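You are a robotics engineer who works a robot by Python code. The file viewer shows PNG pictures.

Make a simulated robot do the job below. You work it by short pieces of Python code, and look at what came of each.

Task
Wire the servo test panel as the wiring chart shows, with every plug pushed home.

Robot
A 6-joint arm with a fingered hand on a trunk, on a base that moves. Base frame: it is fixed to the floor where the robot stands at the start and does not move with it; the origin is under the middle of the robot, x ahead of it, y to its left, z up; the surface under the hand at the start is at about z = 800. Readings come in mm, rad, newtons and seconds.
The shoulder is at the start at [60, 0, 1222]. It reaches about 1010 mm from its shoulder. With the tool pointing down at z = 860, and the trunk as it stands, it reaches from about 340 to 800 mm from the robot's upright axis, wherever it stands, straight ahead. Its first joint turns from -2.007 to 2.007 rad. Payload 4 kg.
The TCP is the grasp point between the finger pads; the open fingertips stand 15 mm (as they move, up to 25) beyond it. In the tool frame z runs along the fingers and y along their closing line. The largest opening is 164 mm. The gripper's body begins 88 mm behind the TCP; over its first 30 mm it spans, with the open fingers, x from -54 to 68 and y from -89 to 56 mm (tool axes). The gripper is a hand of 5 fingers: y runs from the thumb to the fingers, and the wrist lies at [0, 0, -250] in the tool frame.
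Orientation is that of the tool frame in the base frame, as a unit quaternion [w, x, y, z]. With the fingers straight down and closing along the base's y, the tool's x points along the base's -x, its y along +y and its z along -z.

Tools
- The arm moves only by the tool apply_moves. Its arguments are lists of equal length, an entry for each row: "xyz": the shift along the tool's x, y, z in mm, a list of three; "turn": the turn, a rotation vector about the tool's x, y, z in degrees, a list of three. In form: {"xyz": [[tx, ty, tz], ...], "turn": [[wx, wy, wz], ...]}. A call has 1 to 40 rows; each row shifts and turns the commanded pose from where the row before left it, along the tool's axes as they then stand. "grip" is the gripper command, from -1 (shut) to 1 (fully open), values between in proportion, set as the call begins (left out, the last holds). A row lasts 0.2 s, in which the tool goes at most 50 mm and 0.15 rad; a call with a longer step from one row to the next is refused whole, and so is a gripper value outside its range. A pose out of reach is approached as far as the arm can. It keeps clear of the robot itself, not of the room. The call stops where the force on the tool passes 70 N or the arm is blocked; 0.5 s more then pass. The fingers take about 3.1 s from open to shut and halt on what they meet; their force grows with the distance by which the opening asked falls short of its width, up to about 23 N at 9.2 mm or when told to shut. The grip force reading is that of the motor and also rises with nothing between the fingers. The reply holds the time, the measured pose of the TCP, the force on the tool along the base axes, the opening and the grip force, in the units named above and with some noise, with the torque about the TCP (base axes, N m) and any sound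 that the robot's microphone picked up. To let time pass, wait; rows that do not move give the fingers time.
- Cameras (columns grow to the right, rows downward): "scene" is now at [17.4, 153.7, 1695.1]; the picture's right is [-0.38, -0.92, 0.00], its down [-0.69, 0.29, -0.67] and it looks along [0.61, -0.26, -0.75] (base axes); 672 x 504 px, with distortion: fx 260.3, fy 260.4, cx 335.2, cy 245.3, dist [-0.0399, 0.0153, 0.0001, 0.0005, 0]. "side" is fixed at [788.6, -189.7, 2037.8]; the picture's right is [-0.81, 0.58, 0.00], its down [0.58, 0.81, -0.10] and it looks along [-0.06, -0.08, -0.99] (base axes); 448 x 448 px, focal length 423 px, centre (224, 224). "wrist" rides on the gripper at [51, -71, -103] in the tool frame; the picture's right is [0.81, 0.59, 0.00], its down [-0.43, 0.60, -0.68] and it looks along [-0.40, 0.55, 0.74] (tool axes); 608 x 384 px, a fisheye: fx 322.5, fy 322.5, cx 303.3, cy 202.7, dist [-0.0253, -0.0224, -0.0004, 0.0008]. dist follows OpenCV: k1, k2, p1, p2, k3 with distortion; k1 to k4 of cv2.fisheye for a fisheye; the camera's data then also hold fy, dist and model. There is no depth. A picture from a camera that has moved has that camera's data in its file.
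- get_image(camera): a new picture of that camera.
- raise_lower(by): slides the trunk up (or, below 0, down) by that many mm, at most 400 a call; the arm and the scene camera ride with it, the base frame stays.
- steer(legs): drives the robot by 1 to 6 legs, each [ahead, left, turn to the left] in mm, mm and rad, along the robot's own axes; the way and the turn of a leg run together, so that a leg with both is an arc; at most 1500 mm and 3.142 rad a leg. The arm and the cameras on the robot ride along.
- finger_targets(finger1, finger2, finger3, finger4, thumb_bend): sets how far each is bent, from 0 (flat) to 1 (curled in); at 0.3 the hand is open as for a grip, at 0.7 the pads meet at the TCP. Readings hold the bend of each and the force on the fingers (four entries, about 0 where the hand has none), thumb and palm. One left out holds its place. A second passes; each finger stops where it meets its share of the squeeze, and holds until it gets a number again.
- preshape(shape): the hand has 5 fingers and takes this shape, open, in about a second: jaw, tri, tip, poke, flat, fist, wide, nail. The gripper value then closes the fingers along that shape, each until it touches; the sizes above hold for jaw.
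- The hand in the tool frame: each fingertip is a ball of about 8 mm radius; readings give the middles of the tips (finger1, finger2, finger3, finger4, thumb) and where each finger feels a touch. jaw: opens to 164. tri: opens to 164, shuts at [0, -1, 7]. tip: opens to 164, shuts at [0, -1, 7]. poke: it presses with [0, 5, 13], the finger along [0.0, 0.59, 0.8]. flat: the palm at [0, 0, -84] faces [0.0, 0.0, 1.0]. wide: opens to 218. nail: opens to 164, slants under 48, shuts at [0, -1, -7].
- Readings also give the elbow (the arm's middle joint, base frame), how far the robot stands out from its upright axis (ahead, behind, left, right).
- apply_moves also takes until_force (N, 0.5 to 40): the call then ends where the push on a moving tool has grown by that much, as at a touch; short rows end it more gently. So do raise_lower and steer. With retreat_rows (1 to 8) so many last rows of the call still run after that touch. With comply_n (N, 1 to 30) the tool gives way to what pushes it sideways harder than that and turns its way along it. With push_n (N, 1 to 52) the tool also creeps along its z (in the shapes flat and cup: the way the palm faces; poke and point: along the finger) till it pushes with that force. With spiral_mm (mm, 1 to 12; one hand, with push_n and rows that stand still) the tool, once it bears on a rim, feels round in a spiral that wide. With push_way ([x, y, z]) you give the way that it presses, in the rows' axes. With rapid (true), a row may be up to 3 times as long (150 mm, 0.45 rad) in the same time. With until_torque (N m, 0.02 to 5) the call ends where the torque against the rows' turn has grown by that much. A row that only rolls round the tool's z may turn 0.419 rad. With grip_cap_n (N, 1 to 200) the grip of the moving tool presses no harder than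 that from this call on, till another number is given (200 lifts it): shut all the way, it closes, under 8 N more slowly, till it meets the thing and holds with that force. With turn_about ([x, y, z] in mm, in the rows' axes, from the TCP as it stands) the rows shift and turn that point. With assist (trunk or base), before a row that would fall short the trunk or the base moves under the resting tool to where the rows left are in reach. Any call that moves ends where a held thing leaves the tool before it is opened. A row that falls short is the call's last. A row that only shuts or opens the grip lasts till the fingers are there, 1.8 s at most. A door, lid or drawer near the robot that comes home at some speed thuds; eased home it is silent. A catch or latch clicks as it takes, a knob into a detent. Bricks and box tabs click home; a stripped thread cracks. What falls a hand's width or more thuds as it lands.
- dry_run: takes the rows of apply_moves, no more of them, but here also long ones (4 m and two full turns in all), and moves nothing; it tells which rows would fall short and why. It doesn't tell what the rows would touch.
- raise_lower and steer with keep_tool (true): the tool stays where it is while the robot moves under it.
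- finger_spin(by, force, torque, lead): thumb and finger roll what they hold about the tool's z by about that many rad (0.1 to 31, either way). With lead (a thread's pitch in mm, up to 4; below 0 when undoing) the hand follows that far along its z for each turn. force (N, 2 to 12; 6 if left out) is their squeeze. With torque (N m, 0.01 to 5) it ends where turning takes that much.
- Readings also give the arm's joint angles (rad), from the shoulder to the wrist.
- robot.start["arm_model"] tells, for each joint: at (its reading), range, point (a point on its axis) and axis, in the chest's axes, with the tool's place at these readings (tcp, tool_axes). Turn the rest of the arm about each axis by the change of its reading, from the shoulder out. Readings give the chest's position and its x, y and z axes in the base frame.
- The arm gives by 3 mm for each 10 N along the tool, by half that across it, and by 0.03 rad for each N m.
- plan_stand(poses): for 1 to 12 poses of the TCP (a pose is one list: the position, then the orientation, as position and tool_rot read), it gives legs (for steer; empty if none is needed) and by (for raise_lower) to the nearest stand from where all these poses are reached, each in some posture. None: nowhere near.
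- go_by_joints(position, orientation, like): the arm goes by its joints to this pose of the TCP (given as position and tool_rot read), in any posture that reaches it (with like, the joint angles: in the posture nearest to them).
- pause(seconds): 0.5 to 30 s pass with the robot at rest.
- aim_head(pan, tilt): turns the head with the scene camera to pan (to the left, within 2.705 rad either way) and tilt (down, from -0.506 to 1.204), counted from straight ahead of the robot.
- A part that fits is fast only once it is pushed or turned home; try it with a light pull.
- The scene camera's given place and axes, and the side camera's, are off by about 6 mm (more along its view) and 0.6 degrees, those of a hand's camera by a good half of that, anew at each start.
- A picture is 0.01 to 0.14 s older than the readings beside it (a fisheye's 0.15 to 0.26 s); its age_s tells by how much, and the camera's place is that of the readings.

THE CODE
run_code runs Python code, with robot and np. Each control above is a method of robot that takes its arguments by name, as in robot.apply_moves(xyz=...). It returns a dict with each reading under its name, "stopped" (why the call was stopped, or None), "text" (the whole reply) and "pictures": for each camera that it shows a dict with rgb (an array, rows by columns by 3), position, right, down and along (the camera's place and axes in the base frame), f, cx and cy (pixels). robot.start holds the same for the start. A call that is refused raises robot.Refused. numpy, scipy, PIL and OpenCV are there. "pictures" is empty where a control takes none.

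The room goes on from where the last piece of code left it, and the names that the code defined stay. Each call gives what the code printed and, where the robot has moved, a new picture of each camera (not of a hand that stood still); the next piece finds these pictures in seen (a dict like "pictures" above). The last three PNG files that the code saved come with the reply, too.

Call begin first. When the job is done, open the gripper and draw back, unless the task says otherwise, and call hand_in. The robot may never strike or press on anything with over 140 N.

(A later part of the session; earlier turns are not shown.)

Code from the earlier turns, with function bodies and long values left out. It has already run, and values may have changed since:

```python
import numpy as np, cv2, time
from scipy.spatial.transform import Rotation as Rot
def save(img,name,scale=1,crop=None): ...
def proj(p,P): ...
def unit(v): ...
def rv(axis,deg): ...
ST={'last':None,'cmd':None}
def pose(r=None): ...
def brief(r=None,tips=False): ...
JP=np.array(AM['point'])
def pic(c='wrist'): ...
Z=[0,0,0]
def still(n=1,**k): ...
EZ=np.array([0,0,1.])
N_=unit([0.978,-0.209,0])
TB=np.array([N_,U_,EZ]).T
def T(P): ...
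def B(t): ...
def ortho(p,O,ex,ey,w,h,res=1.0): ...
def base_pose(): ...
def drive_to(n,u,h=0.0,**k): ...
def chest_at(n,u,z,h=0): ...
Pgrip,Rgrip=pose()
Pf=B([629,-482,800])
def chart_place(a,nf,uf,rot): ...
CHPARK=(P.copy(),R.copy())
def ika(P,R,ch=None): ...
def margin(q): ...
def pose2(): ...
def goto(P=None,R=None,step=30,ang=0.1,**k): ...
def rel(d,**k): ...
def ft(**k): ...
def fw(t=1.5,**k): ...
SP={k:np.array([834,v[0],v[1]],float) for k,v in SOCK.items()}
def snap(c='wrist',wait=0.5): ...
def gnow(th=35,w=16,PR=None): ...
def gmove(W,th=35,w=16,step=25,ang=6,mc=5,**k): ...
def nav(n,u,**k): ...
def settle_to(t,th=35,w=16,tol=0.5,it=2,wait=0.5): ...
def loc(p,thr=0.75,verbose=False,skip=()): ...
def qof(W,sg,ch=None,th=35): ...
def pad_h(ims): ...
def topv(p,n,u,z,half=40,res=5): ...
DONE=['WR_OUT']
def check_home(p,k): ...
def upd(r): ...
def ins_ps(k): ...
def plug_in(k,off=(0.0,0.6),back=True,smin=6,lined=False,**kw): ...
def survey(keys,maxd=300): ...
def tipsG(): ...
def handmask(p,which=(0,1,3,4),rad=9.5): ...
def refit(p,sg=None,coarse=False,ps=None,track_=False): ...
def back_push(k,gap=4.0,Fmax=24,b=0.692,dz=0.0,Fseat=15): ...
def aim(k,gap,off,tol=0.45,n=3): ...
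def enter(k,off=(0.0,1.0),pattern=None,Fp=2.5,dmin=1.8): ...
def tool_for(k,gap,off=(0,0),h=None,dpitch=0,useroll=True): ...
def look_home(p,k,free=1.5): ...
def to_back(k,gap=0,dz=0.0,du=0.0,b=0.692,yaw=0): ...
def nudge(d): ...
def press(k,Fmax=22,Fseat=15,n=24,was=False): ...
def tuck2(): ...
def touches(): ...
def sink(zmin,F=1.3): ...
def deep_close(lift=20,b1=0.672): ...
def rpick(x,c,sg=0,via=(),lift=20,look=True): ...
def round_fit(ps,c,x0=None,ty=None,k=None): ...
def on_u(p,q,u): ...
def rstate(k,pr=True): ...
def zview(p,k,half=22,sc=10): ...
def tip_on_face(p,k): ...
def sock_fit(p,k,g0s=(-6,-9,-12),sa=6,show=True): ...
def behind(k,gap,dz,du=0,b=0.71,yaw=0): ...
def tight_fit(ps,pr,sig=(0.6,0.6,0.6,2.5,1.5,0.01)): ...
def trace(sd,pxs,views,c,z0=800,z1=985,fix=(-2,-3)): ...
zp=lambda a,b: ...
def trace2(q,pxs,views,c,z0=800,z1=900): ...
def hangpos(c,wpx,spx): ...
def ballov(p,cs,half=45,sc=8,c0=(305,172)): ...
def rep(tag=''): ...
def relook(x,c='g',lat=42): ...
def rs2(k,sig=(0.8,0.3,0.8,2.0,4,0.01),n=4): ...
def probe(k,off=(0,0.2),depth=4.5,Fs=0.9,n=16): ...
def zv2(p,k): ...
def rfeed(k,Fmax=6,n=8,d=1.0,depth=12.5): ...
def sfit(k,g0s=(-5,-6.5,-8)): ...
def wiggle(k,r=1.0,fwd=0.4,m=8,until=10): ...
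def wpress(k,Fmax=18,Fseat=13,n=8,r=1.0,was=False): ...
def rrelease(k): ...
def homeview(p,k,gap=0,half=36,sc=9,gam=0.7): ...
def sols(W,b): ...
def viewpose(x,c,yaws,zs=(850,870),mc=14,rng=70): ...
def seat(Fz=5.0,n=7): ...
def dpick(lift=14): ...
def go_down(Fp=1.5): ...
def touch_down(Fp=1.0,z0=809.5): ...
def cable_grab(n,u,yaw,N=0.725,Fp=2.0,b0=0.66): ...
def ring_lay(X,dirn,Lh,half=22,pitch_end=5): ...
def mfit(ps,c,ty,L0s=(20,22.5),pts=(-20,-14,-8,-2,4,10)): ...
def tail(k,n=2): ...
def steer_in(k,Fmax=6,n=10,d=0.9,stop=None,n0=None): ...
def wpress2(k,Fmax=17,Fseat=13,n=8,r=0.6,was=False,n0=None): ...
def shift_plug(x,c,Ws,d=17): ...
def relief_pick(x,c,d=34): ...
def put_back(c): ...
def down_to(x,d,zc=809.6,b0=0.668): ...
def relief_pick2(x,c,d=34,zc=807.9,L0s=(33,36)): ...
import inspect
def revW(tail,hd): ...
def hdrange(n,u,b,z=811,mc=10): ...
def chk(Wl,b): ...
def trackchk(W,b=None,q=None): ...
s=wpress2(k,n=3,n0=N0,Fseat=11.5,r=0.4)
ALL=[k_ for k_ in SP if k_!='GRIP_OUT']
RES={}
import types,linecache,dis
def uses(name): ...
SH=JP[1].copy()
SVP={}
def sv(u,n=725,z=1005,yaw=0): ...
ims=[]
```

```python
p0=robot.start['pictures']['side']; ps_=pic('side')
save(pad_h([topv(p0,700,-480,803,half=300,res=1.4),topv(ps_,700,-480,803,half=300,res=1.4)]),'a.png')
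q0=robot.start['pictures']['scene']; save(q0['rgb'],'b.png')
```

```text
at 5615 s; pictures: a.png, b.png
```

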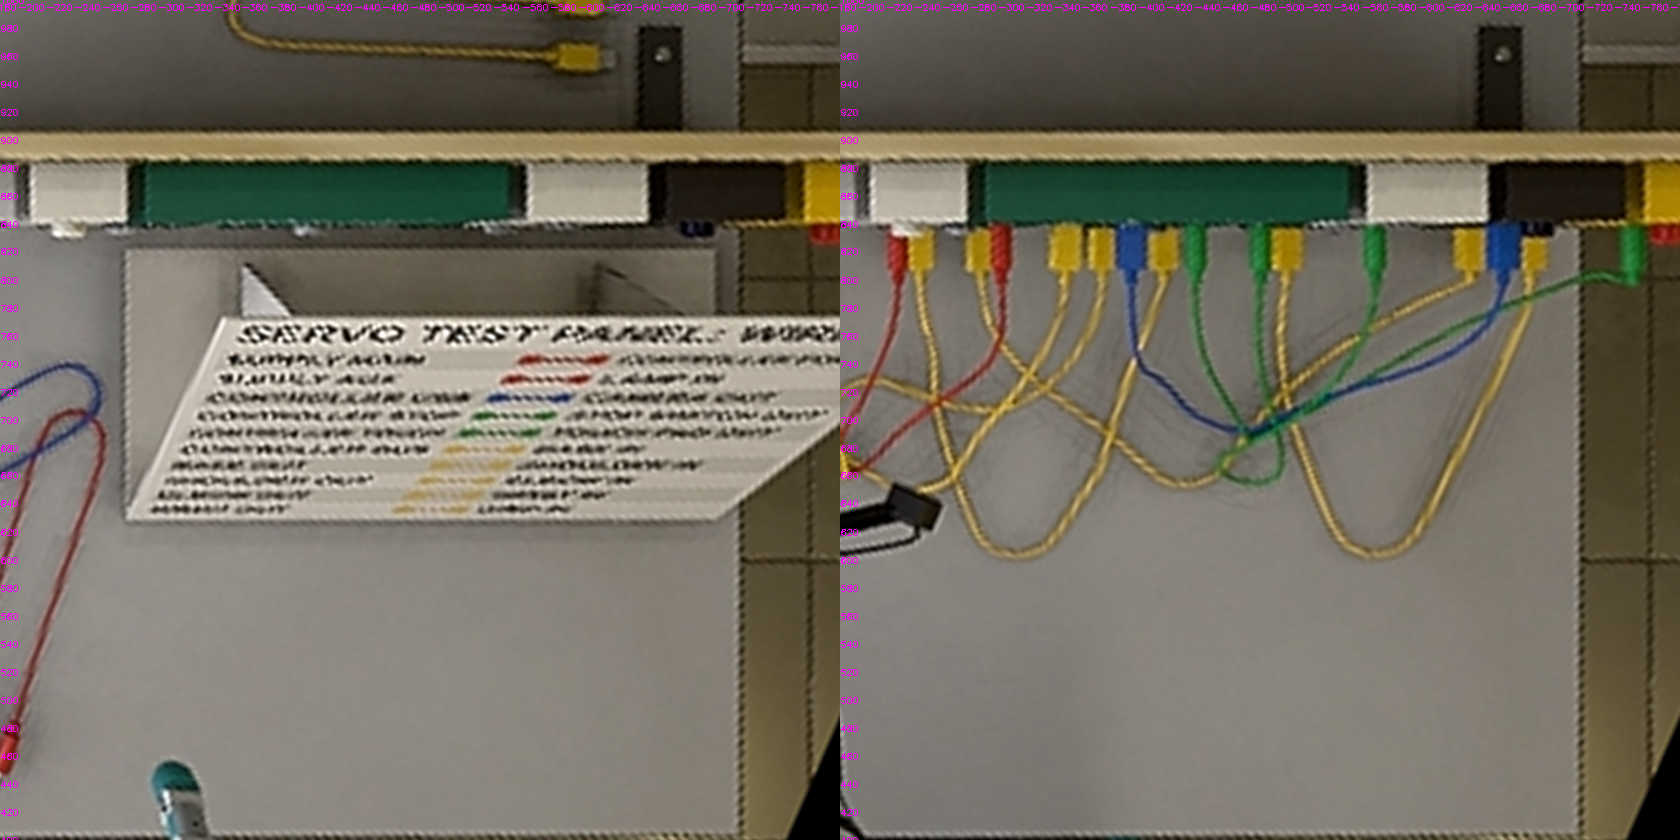

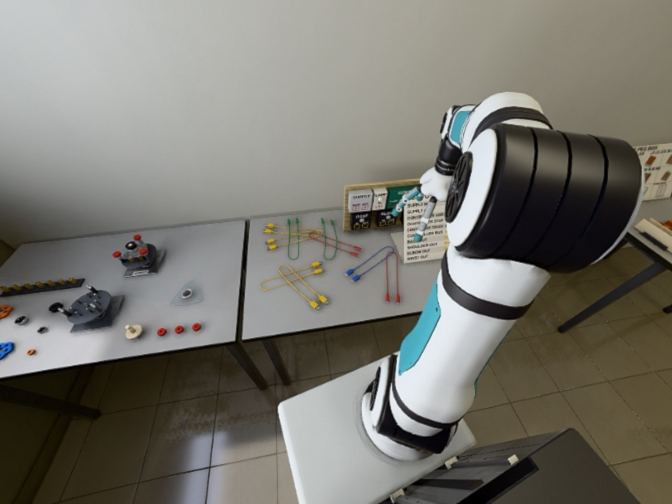

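```python
gmove([(690,-200,1040,0),(680,-330,1040,0)]); nav(125,-430); print(gnow())
for u in (-302,-562): print(trackchk([(570,u,900,0),(570,u,812,0),(675,u,812,0),(650,u,850,0)]))
def push_loop(u,n1=672):
    ft(finger1=0.675,finger3=0.675); gmove([(565,u,900,0),(565,u,826,0)]); settle_to([565,u,826],tol=0.8); rel([0,0,812.5-gnow()[2]],step=1.5,until_force=1.6)
    for i in range(6):
        r=upd(robot.pause(seconds=0.5))
        if T(r['mean force'])[2]>0.7: break
        nudge([0,0,-0.7])
    rep('down'); nudge([0,0,0.6]); r=rel([n1-gnow()[0],0,0],step=5,until_force=3.5); rep('pushed'); s=snap(); rel([-12,0,3],step=4); rel([-50,0,60],step=15); return s
s=push_loop(-302); save(s['rgb'],'b.png'); gmove([(560,-562,920,0)]); save(topv(pic('side'),700,-430,803,half=200,res=2),'a.png')
```

```text
Traceback (most recent call last):
  File "code403", line 1, in <module>
    gmove([(690,-200,1040,0),(680,-330,1040,0)]); nav(125,-430); print(gnow())
    ~~~~~^^^^^^^^^^^^^^^^^^^^^^^^^^^^^^^^^^^^^^^
  File "code35", line 6, in gmove
    if m<0.03: raise PathErr('margin %.2f at %d/%d %s'%(m,len(qs),len(ps),min(qs,key=margin) if qs else None))
               ^^^^^^^^^^^^^^^^^^^^^^^^^^^^^^^^^^^^^^^^^^^^^^^^^^^^^^^^^^^^^^^^^^^^^^^^^^^^^^^^^^^^^^^^^^^^^^^
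PathErr: margin 0.01 at 11/11 [ 0.11  0.84  0.    2.56 -0.09 -0.87 -2.55]
at 5615 s; pictures: none, as the robot has not moved
```

```python
gmove([(730,-100,1040,0),(730,-290,1040,0)]); nav(125,-430); print(gnow())
for u in (-302,-562): print(trackchk([(570,u,900,0),(570,u,812,0),(675,u,812,0),(650,u,850,0)]))
def push_loop(u,n1=672):
    ft(finger1=0.675,finger3=0.675); gmove([(565,u,900,0),(565,u,826,0)]); settle_to([565,u,826],tol=0.8); rel([0,0,812.5-gnow()[2]],step=1.5,until_force=1.6)
    for i in range(6):
        r=upd(robot.pause(seconds=0.5))
        if T(r['mean force'])[2]>0.7: break
        nudge([0,0,-0.7])
    rep('down'); nudge([0,0,0.6]); r=rel([n1-gnow()[0],0,0],step=5,until_force=3.5); rep('pushed'); s=snap(); rel([-12,0,3],step=4); rel([-50,0,60],step=15); return s
s=push_loop(-302); save(s['rgb'],'b.png'); gmove([(580,-562,920,0)]); save(topv(pic('side'),700,-430,803,half=200,res=2),'a.png')
```

```text
base (array([ 123.26, -431.78]), np.float64(-0.0017479181796805077)) None
[ 597.21 -437.67 1041.94   -0.42   -0.01   -0.01]
(0.47, {'table': 3.4})
(0.31, {'table': 3.4})
down b 0.67 0.69 f1 [  0.2 -12.4   0.5] f3 [ 0.9 10.5  2.1] ff 0.0 0.3 T [] F [-0.1  0.4  1.4] z 809.6
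pushed b 0.67 0.67 f1 [  0.7 -14.8   0.2] f3 [ 1.1 13.5  0.5] ff 0.0 0.1 T [] F [-0.  -0.   0.1] z 810.9
at 5642 s; pictures: scene, wrist, side, b.png, a.png
```

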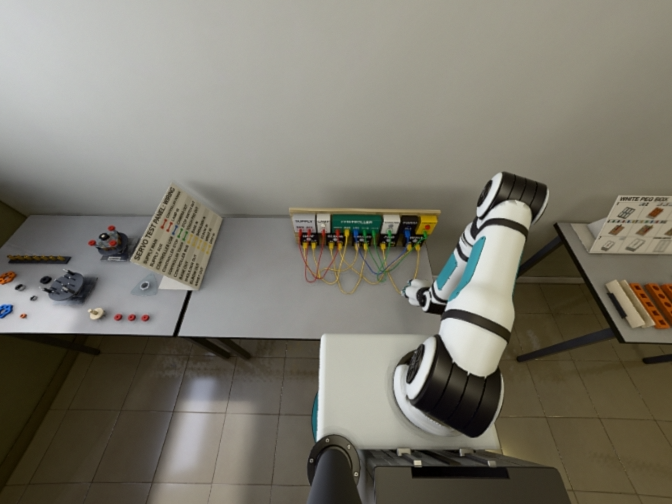

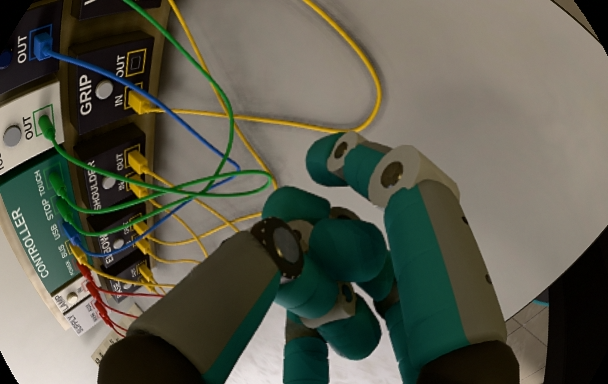

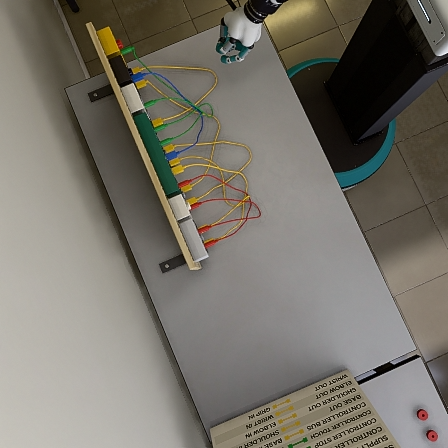

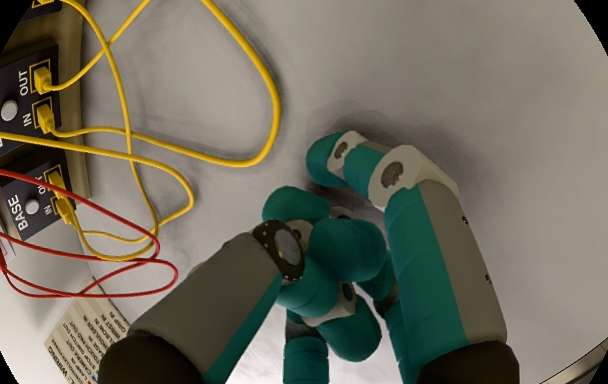

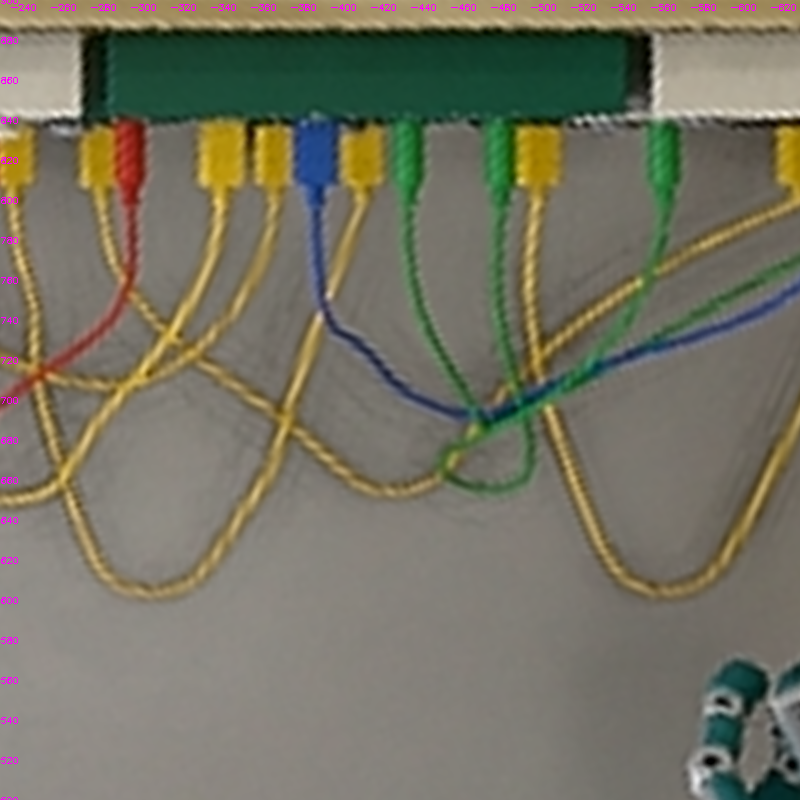

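```python
def push_loop(u,n1=672,z=811.6):
    gmove([(585,u,900,0),(585,u,826,0)]); settle_to([585,u,826],tol=0.8); rel([0,0,813-gnow()[2]],step=1.5,until_force=1.6); nudge([0,0,z-gnow()[2]]); rep('down'); ims=[]
    while gnow()[0]<n1-3:
        r=rel([min(12,n1-gnow()[0]),0,float(np.clip(z-gnow()[2],-1,1))],step=4,until_force=4); r=upd(robot.pause(seconds=0.5)); F=T(r['mean force']); print(gnow()[:3].round(1),F.round(1))
        if np.abs(F).max()>3.5: break
    s=snap(); rel([-12,0,3],step=4); rel([-50,0,60],step=15); return s
s=push_loop(-302); save(s['rgb'],'b.png'); gmove([(580,-562,920,0)]); save(topv(pic('side'),700,-430,803,half=200,res=2),'a.png')
```

```text
down b 0.67 0.67 f1 [  0.7 -14.8   0.2] f3 [ 1.1 13.5  0.5] ff 0.0 0.0 T [] F [ 0.   0.4 -0. ] z 811.2
[ 595.5 -303.9  811.8] [0.3 0.3 0. ]
[ 606.2 -303.9  811.8] [ 0.  -0.1 -0.1]
[ 618.1 -303.2  811.2] [-0.2 -0.2  0.2]
[ 631.5 -304.2  811. ] [-0.1 -0.1 -0.2]
[ 644.7 -304.4  812. ] [-0.1 -0.1 -0.1]
[ 655.2 -305.   812.5] [-0.1 -0.1  0. ]
[ 668.3 -305.9  810.5] [ 0.1  0.3 -0.3]
[ 672.2 -305.7  812.2] [-0.1 -0.1  0.1]
at 5670 s; pictures: scene, wrist, side, b.png, a.png
```

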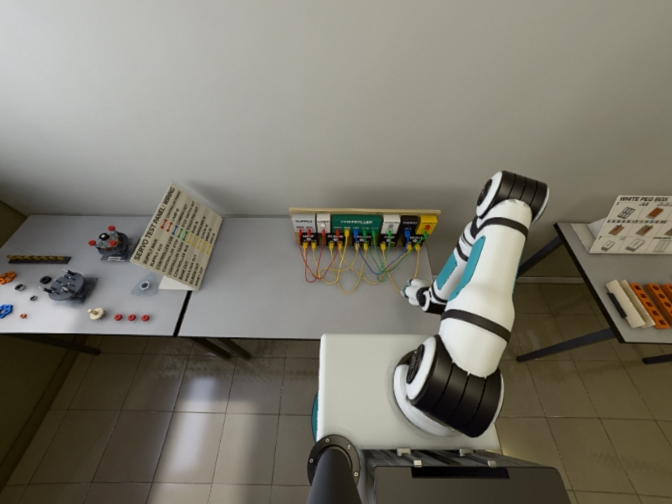

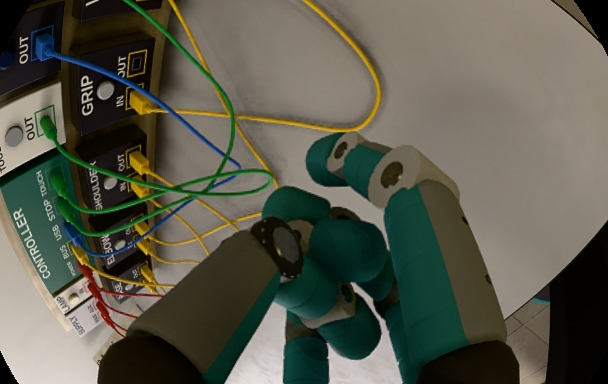

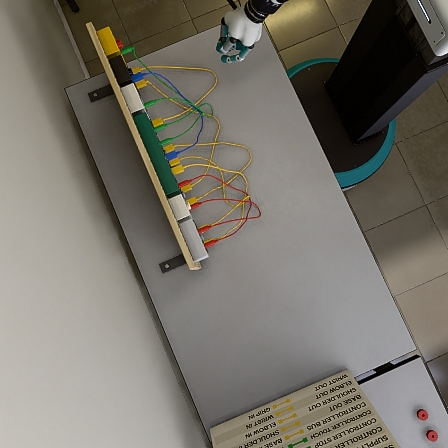

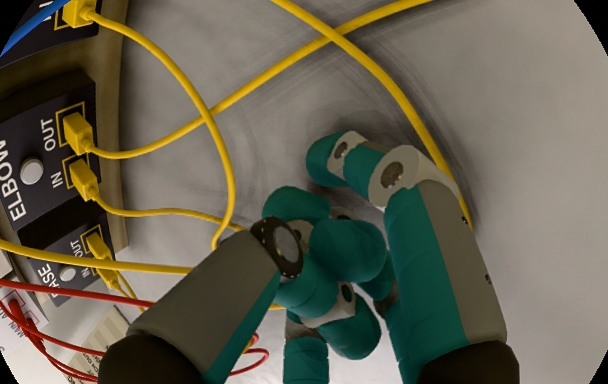

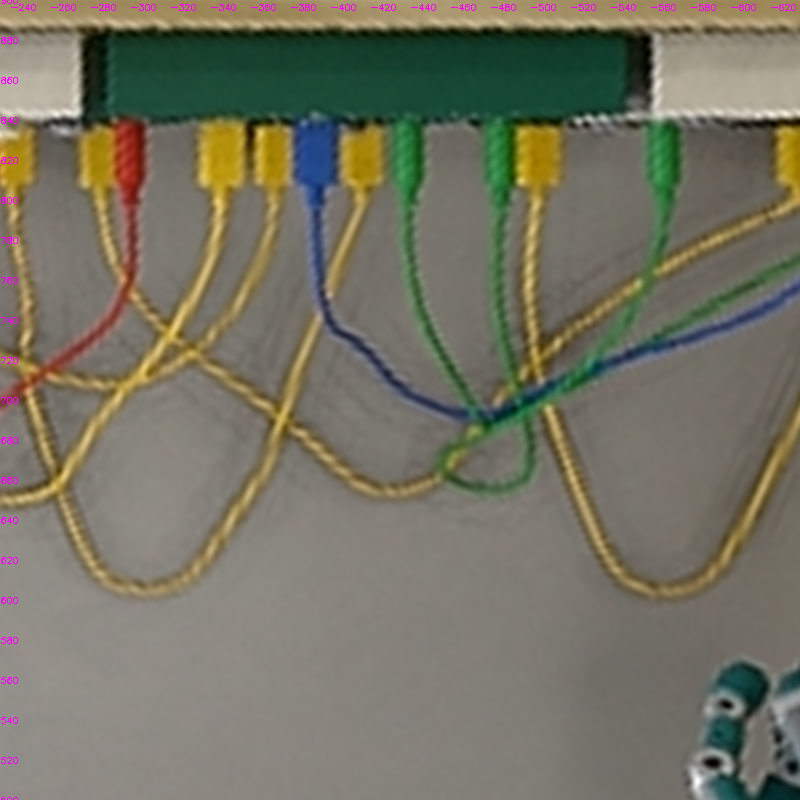

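```python
def wipe_loop(u,n1=660):
    gmove([(582,u,900,0),(582,u,826,0)]); settle_to([582,u,826],tol=0.8); rel([0,0,812.5-gnow()[2]],step=1.5,until_force=1.6); nudge([0,0,810.5-gnow()[2]]); rep('down')
    P,R=pose2(); way=(R.T@np.array([0,0,-1.])).tolist(); d=(R.T@(TB@np.array([3.,0,0]))).tolist(); m=int((n1-gnow()[0])/3)
    r=upd(robot.apply_moves(xyz=[Z]*3+[d]*m,turn=[Z]*(m+3),push_n=1.5,push_way=way)); print(r['stopped'],gnow()[:3]); rep('pushed')
    s=snap(); rel([-3,0,5],step=3); rel([-10,0,8],step=4); rel([-50,0,60],step=15); return s
s=wipe_loop(-300); save(s['rgb'],'b.png'); gmove([(580,-562,920,0)]); save(topv(pic('side'),700,-430,803,half=200,res=2),'a.png')
```

```text
down b 0.67 0.67 f1 [  0.7 -14.8   0.2] f3 [ 1.1 13.5  0.5] ff 0.0 0.0 T [] F [ 0.4 -0.3  0.1] z 809.8
None [ 658.37 -302.03  810.03]
pushed b 0.67 0.67 f1 [  0.7 -14.8   0.2] f3 [ 1.7 12.9  0.6] ff 0.1 0.2 T [] F [-0.3 -0.2  1.8] z 809.5
at 5693 s; pictures: scene, wrist, side, b.png, a.png
```

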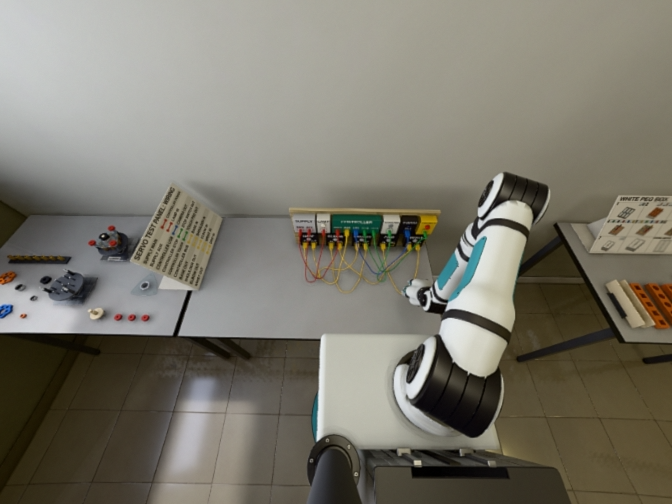

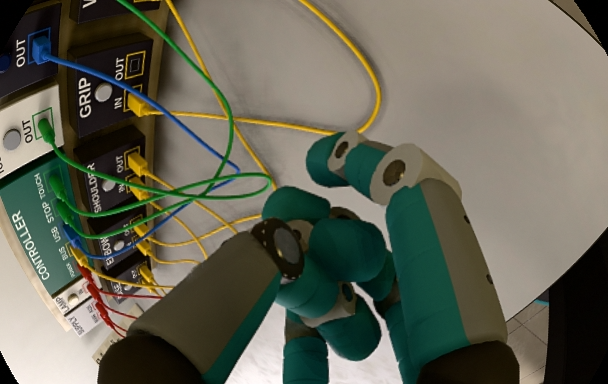

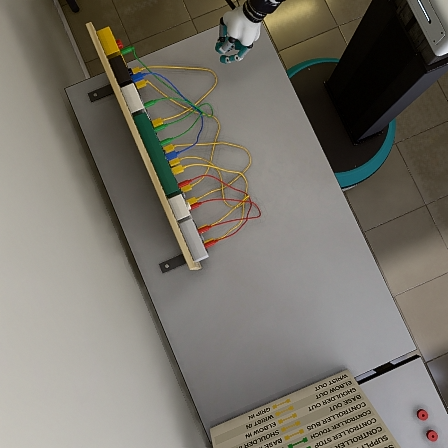

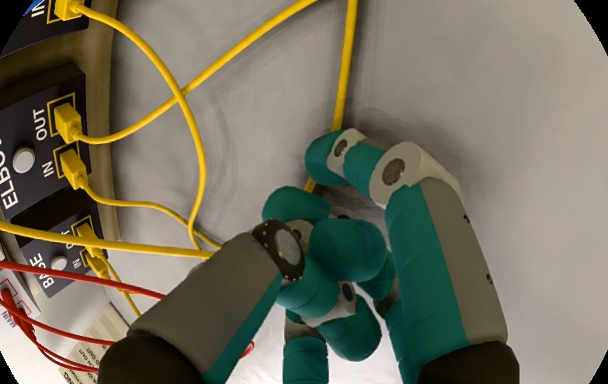

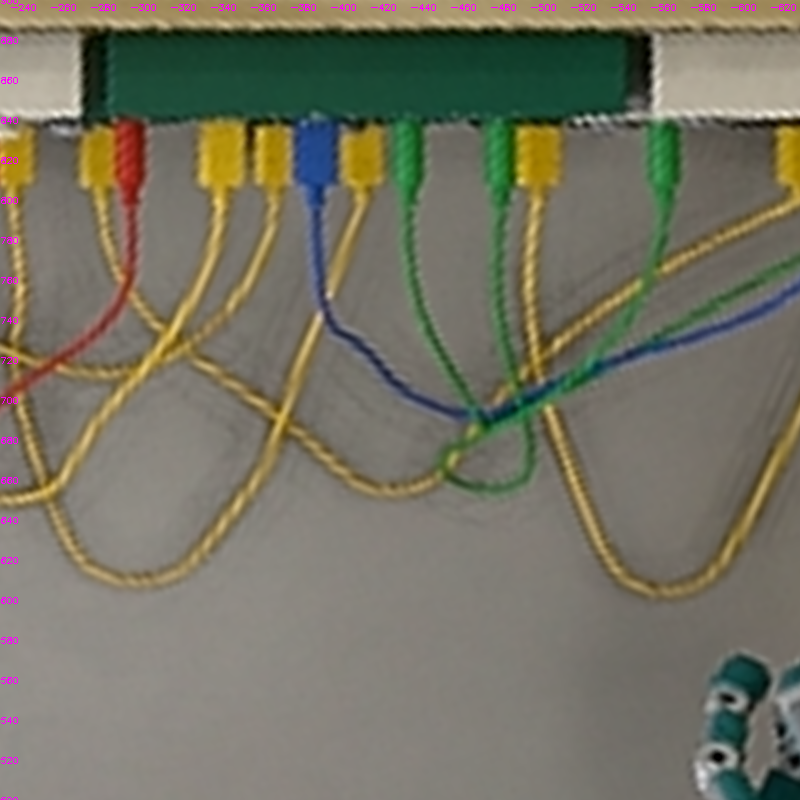

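```python
print(T(Pgrip),T(Pf),T(CHPARK[0]),(TB.T@CHPARK[1]).round(2),(TB.T@Rgrip).round(2))
def both(P,R,b,z=1450): return [(round(margin(s),2),s[[0,1,3,4,5,6]].round(2).tolist()) for s in ika(P,R,chest_at(b[0],b[1],z))]
Pk,Rk=CHPARK
for b in [(55,423),(55,330),(55,500)]:
    print(b,both(Pk,Rk,b),both(Pk-Rk[:,2]*100,Rk,b))
    P,R=chart_place(15,812,383,90); print('  lift',both(P+[0,0,130],R,b))
for b in [(55,250),(0,-470),(50,-400),(0,-400)]:
  for a,dz in((15,60),(15,0),(0,0)):
    P,R=chart_place(a,395,250 if b[1]>0 else -478,0); print(b,a,dz,both(P+[0,0,dz],R,b))
print(ST['last']['joint angles'])
```

```text
[ 761.13 -483.41 1038.1 ] [ 629. -482.  800.] [ 820.13  504.74 1038.3 ] [[-1.   -0.    0.  ]
 [-0.    0.9  -0.43]
 [-0.   -0.43 -0.9 ]] [[ 0.    0.93 -0.37]
 [ 1.   -0.    0.  ]
 [ 0.   -0.37 -0.93]]
(55, 423) [(0.16, [-0.26, 1.57, 0.48, -0.46, 1.25, -1.13]), (0.16, [-0.26, 1.57, 0.48, 2.69, -1.25, 2.01])] [(0.07, [-0.32, 1.4, 0.56, -0.44, 1.35, -1.12]), (0.07, [-0.32, 1.4, 0.56, 2.71, -1.35, 2.02])]
  lift [(0.3, [-0.08, 1.05, 1.0, -0.13, 1.11, -1.43]), (-0.15, [-0.08, 1.05, 1.0, 3.01, -1.11, 1.71])]
(55, 330) [] []
  lift [(0.24, [-0.21, 1.1, 0.9, -0.13, 1.17, -1.31]), (-0.15, [-0.21, 1.1, 0.9, 3.01, -1.17, 1.83])]
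(55, 500) [(0.3, [-0.16, 1.46, 0.7, -0.5, 1.12, -1.16]), (0.22, [-0.16, 1.46, 0.7, 2.65, -1.12, 1.98])] [(0.2, [-0.22, 1.28, 0.79, -0.47, 1.21, -1.15]), (0.19, [-0.22, 1.28, 0.79, 2.67, -1.21, 1.99])]
  lift [(0.32, [0.03, 1.04, 1.01, -0.14, 1.09, -1.54]), (-0.14, [0.03, 1.04, 1.01, 3.01, -1.09, 1.61])]
(55, 250) 15 60 [(0.27, [0.0, 0.51, 2.29, 0.0, 0.46, -0.01]), (-0.28, [0.0, 0.51, 2.29, -3.14, -0.46, 3.14])]
(55, 250) 15 0 [(0.32, [0.0, 0.68, 2.24, 0.0, 0.33, -0.01]), (-0.28, [0.0, 0.68, 2.24, -3.14, -0.33, 3.14])]
(55, 250) 0 0 [(0.62, [0.0, 0.95, 1.78, 0.0, 0.79, -0.0]), (-0.28, [0.0, 0.95, 1.78, -3.14, -0.79, 3.14])]
(0, -470) 15 60 [(0.44, [0.02, 0.59, 2.12, -0.0, 0.55, -0.02]), (-0.28, [0.02, 0.59, 2.12, 3.14, -0.55, 3.12])]
(0, -470) 15 0 [(0.49, [0.02, 0.74, 2.08, -0.0, 0.44, -0.02]), (-0.28, [0.02, 0.74, 2.08, 3.14, -0.44, 3.12])]
(0, -470) 0 0 [(0.5, [0.02, 1.03, 1.58, -0.01, 0.91, -0.01]), (-0.27, [0.02, 1.03, 1.58, 3.14, -0.91, 3.13])]
(50, -400) 15 60 [(0.31, [0.21, 0.52, 2.25, -0.05, 0.48, -0.16]), (-0.23, [0.21, 0.52, 2.25, 3.09, -0.48, 2.98])]
(50, -400) 15 0 [(0.36, [0.21, 0.7, 2.2, -0.07, 0.36, -0.14]), (-0.21, [0.21, 0.7, 2.2, 3.08, -0.36, 3.0])]
(50, -400) 0 0 [(0.6, [0.15, 0.96, 1.74, -0.08, 0.82, -0.09]), (-0.2, [0.15, 0.96, 1.74, 3.06, -0.82, 3.05])]
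(0, -400) 15 60 [(0.46, [0.18, 0.6, 2.1, -0.04, 0.56, -0.15]), (-0.24, [0.18, 0.6, 2.1, 3.1, -0.56, 2.99])]
(0, -400) 15 0 [(0.51, [0.18, 0.75, 2.05, -0.05, 0.45, -0.14]), (-0.23, [0.18, 0.75, 2.05, 3.09, -0.45, 3.0])]
(0, -400) 0 0 [(0.49, [0.14, 1.04, 1.56, -0.06, 0.93, -0.09]), (-0.22, [0.14, 1.04, 1.56, 3.08, -0.93, 3.05])]
[0.476, 1.222, 0.0, 2.157, -0.372, -0.826, -2.655]
at 5693 s; pictures: none, as the robot has not moved
```

```python
gmove([(600,-500,1000,0),(640,-450,1100,0)]); nav(50,-430); drive_to(50,130); print(gnow(),ST['last']['joint angles'])
Pk,Rk=CHPARK; Rv=TB@np.array([[-1,0,0],[0,1,0],[0,0,-1.]]); Pt=B([570,140,1200]); S_=ika(Pt,Rv); print([(round(margin(s),2),s.round(2)) for s in S_])
qq=Rot.from_matrix(Rv).as_quat(); quat=[qq[3],*qq[:3]]
r=upd(robot.go_by_joints(position=Pt.tolist(),orientation=[float(a) for a in quat],like=[float(a) for a in S_[0]])); print(r['stopped'],r['joint angles'],T(pose()[0]))
```

```text
base (array([  47.87, -429.78]), np.float64(-0.0016483958683164712)) None
base (array([ 48.92, 137.15]), np.float64(0.00407865739181365)) None
[ 569.31  126.39 1103.56    0.38   -0.28   -0.2 ] [0.04, 0.621, 0.0, 2.417, -0.044, -0.515, -2.513]
[(0.52, array([-0.  ,  0.45,  0.  ,  2.05,  0.  ,  0.64, -1.57])), (-0.28, array([-0.  ,  0.45,  0.  ,  2.05, -3.14, -0.64,  1.58]))]
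None [0.002, 0.443, 0.0, 2.056, 0.002, 0.639, -1.566] [ 569.98  140.21 1200.1 ]
at 5704 s; pictures: scene, wrist, side
```

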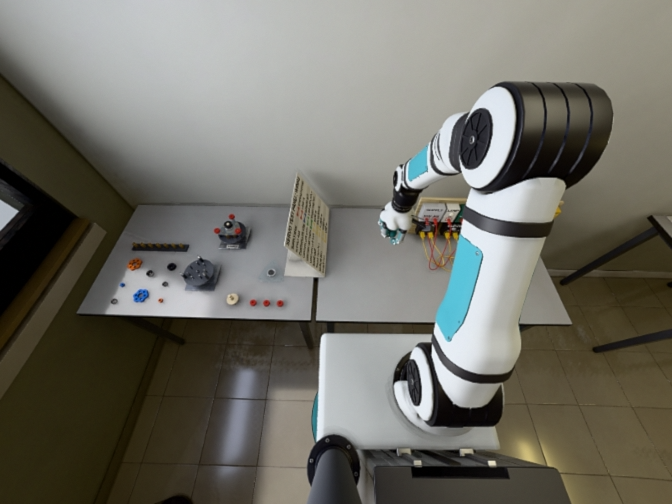

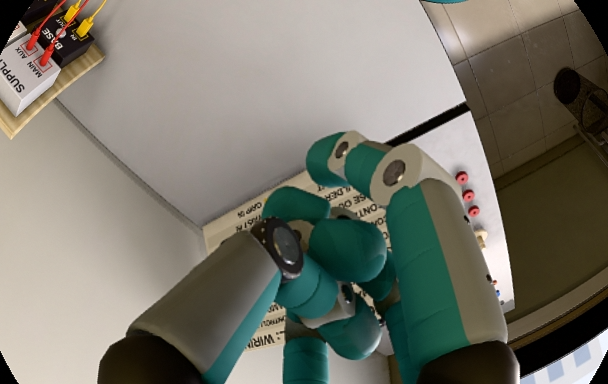

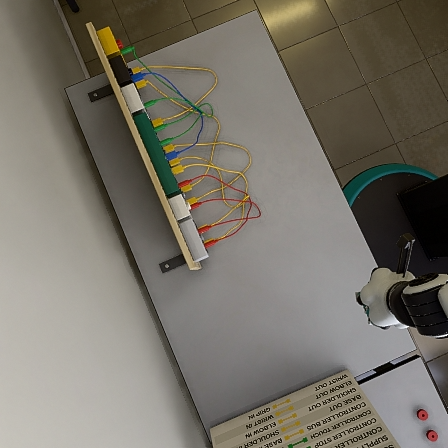

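```python
fw(1.0,finger1=0.5,finger3=0.5); fw(2,finger2=0.45); fw(2,finger4=0.45); fw(2,thumb_bend=0.4); upd(robot.preshape(shape='tri')); still(3); print(ST['last']['bend'])
r=goto(B([650,170,1130]),Rv); ps_=pic('side'); pw=pic('wrist')
# chart face rectified from the wrist camera
o=B([1030,378+149,1067]); ex=-N_; ey=unit(B([0,378,800])-B([0,378+149,1067]))
save(ortho(pw,o,ex,ey,430,310,2.2),'a.png'); save(topv(ps_,720,-400,830,half=330,res=2.2)[300:1100],'b.png')
```

```text
[0.0, 0.3, 0.3, 0.0, 0.3]
at 5718 s; pictures: scene, wrist, side, a.png, b.png
```

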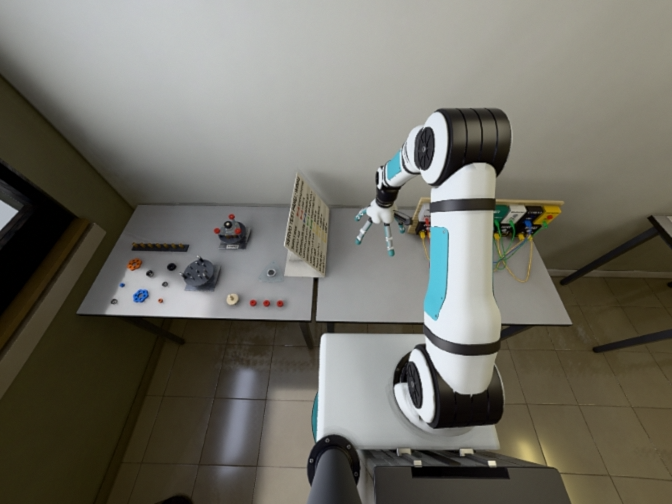

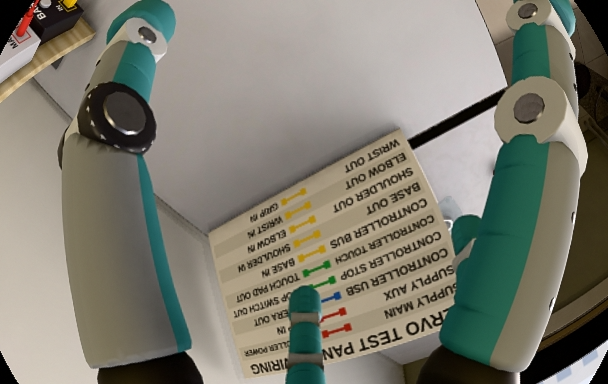

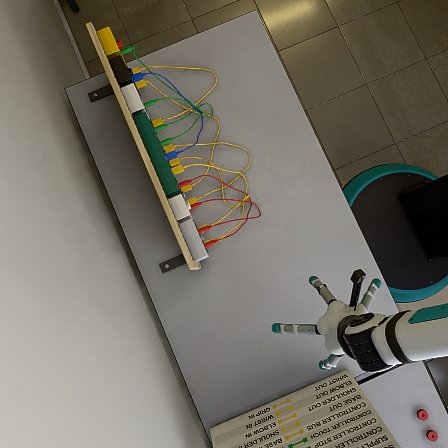

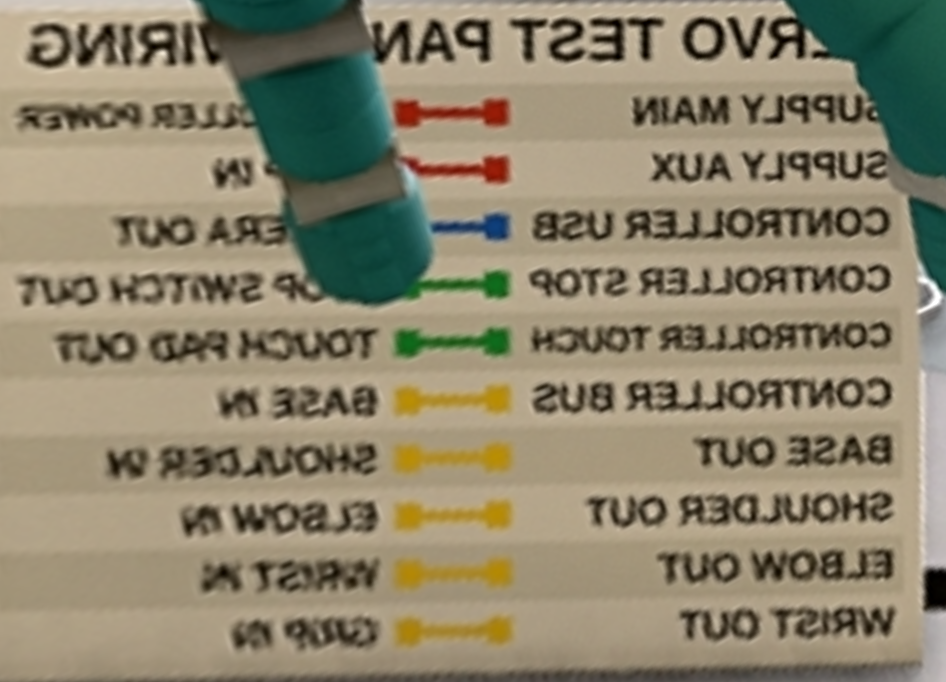

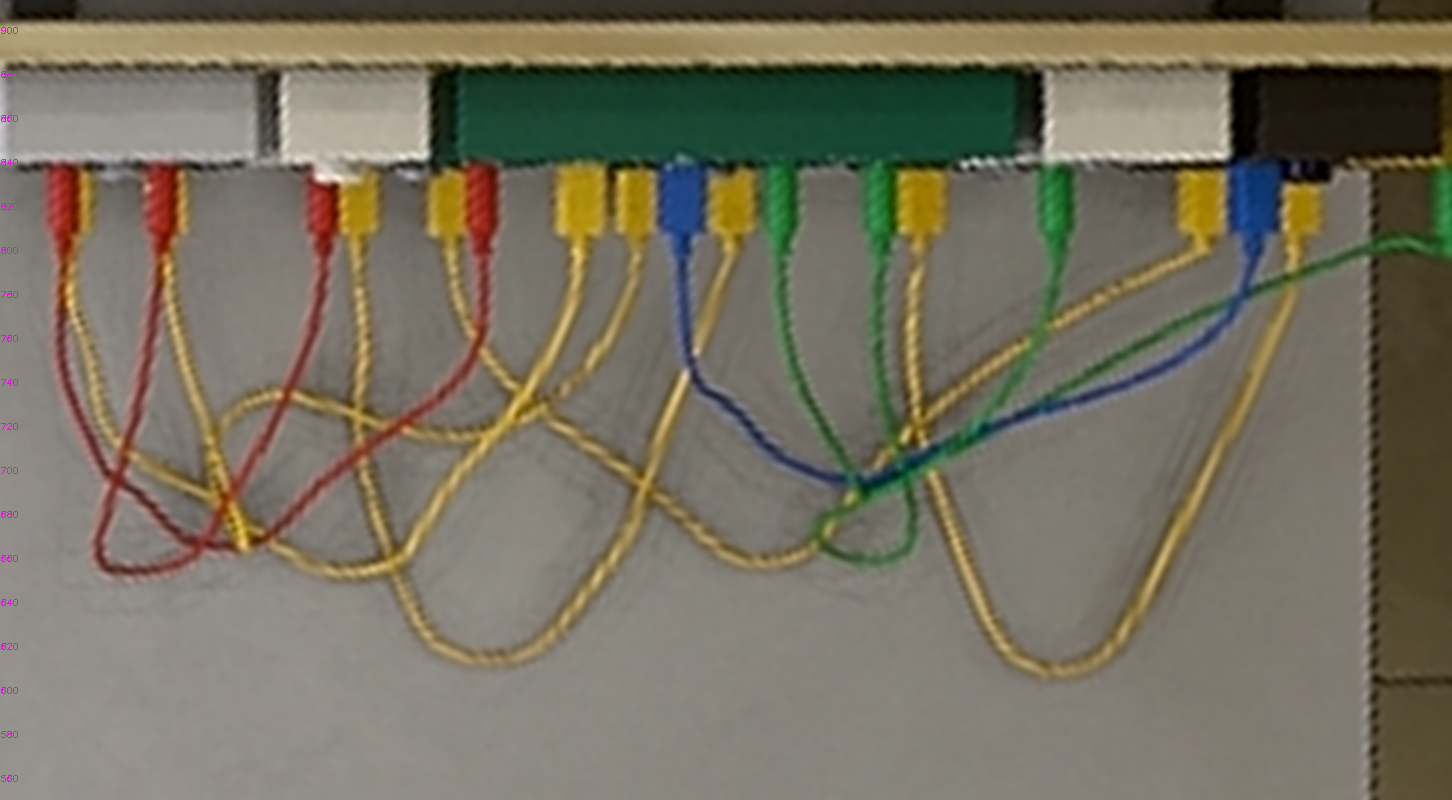

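```python
goto(B([560,140,1230]),Rv); still(1,grip=50/82-1); still(6); drive_to(55,480); drive_to(72,480); brief()
Pk,Rk=CHPARK; Pa=Pk-Rk[:,2]*110
print(both(Pa,Rk,base_pose()[0]),both(Pk,Rk,base_pose()[0]),T(Pa))
r=goto(Pa+B([-100,0,50]),Rk,step=20,ang=0.06); r=goto(Pa,Rk,step=15,fix=1); brief(tips=True)
pw=pic('wrist'); im=pw['rgb'].copy()
E=np.array([Pk+TB@np.array([d,0,0])+rv(EZ,90)@(B([778,-482,1067])-Pgrip+0) for d in np.linspace(-212,212,30)])
for uv in proj(pw,E): cv2.circle(im,(int(uv[0]),int(uv[1])),1,(255,0,255),-1)
save(im,'a.png',2)
```

```text
base (array([ 53.74, 465.82]), np.float64(0.012550912434236311)) None
base (array([ 71.04, 481.99]), np.float64(-2.1893852384602397e-05)) None
t 5728.3 pos [673.3, 345.6, 1229.8] F [-0.5, 0.1, -0.6] T [0.01, -0.01, 0.0] w 49.4 gf 0.0 stop None q [0.005, 0.368, 0.0, 2.068, 0.0, 0.702, -1.58]
[(0.22, [-0.25, 1.22, 0.89, -0.47, 1.19, -1.11]), (0.19, [-0.25, 1.22, 0.89, 2.67, -1.19, 2.03])] [(0.34, [-0.19, 1.4, 0.82, -0.51, 1.08, -1.11]), (0.23, [-0.19, 1.4, 0.82, 2.64, -1.08, 2.03])] [ 819.82  552.36 1137.46]
t 5732.5 pos [916.6, 369.2, 1131.8] F [1.1, -0.4, 0.4] T [0.01, 0.0, -0.01] w 49.4 gf 0.0 stop None q [-0.255, 1.213, 0.0, 0.902, -0.466, 1.185, -1.107]
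  bend [0.0, 0.58, 0.58, 0.0, 0.58] ff [0.1, 0.0, 0.0, 0.0, 0.2, 0.1] tips [[113.1, -37.4, -10.9], [19.9, 27.4, 5.8], [-19.3, 25.9, 6.4], [-112.5, -36.7, -11.6], [-0.1, -33.2, 6.6]]
  + ["joints allow a turn about the tool's z of: [4.014, -1.92]"]
at 5732 s; pictures: scene, wrist, side, a.png
```

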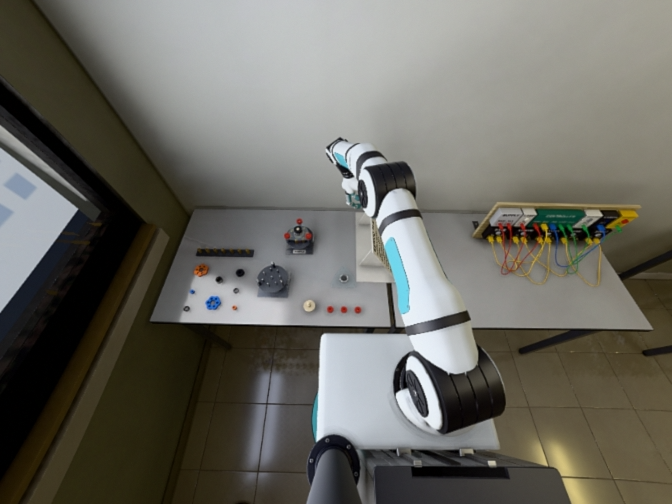

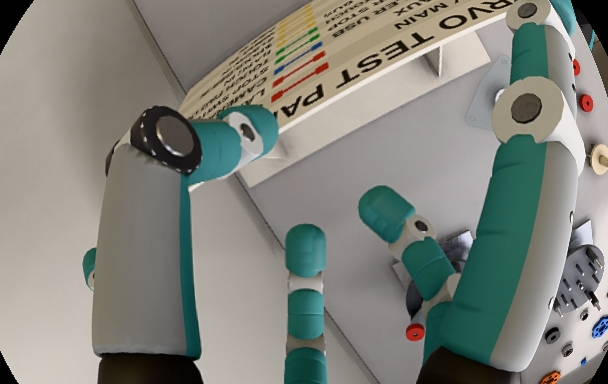

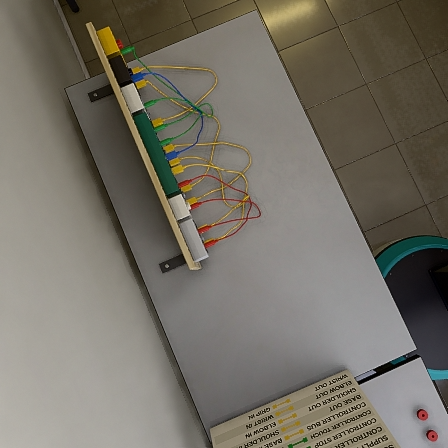

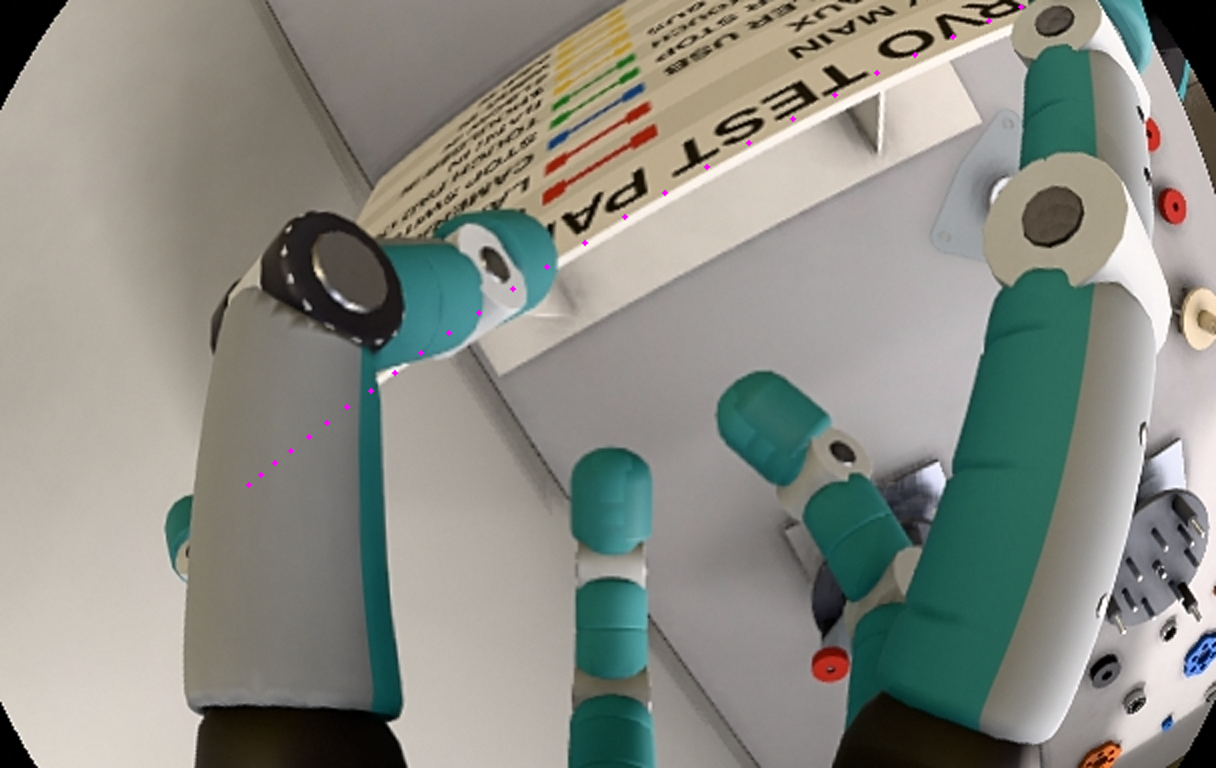

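```python
_,R90=chart_place(0,818,374,90)
r=goto(Pk-R90[:,2]*60,R90,step=10,until_force=4); r=goto(Pk,R90,step=6,until_force=4); print(r['stopped']); r=still(3); brief(); print(T(pose()[0]),T(ST['last']['mean force']))
pw=pic('wrist'); save(pw['rgb'],'a.png')
if not r['stopped'] and np.linalg.norm(ST['last']['mean force'])<2:
    upd(robot.apply_moves(xyz=[Z],turn=[Z],grip=-1,grip_cap_n=200)); still(5); brief(tips=True); print(T(pose()[0]),T(ST['last']['mean force']))
```

```text
None
t 5738.3 pos [906.7, 323.0, 1038.1] F [-0.1, 0.1, 0.6] T [-0.02, -0.04, -0.05] w 49.4 gf 0.1 stop None q [-0.168, 1.346, 0.0, 0.885, -0.445, 1.016, -1.143]
  + ['mean force: [-0.15, 0.04, -0.19]', "joints allow a turn about the tool's z of: [4.014, -1.745]"]
[ 819.18  505.35 1038.1 ] [-0.16  0.01 -0.19]
t 5742.5 pos [907.7, 323.5, 1038.9] F [0.0, 0.3, -0.2] T [-0.03, 0.03, -0.01] w 0.2 gf 22.9 stop None q [-0.169, 1.346, 0.0, 0.885, -0.445, 1.018, -1.143]
  bend [0.17, 0.69, 0.69, 0.27, 0.7] ff [0.0, 18.3, 17.2, 0.0, 23.5, 0.1] tips [[100.6, -32.3, 0.0], [5.8, 8.1, 8.6], [-5.4, 7.8, 7.6], [-88.6, -28.7, 4.6], [-0.4, -4.6, 5.8]]
  + ['mean force: [-0.32, -0.15, -0.35]', 'touch: [-, [4.3, 5.5, 6.5], [-4.3, 5.2, 6.8], -, [-0.3, 0.1, 7.5]]', "joints allow a turn about the tool's z of: [4.014, -1.745]"]
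[ 820.05  506.05 1038.9 ] [-0.28 -0.21 -0.35]
at 5743 s; pictures: scene, wrist, side, a.png
```

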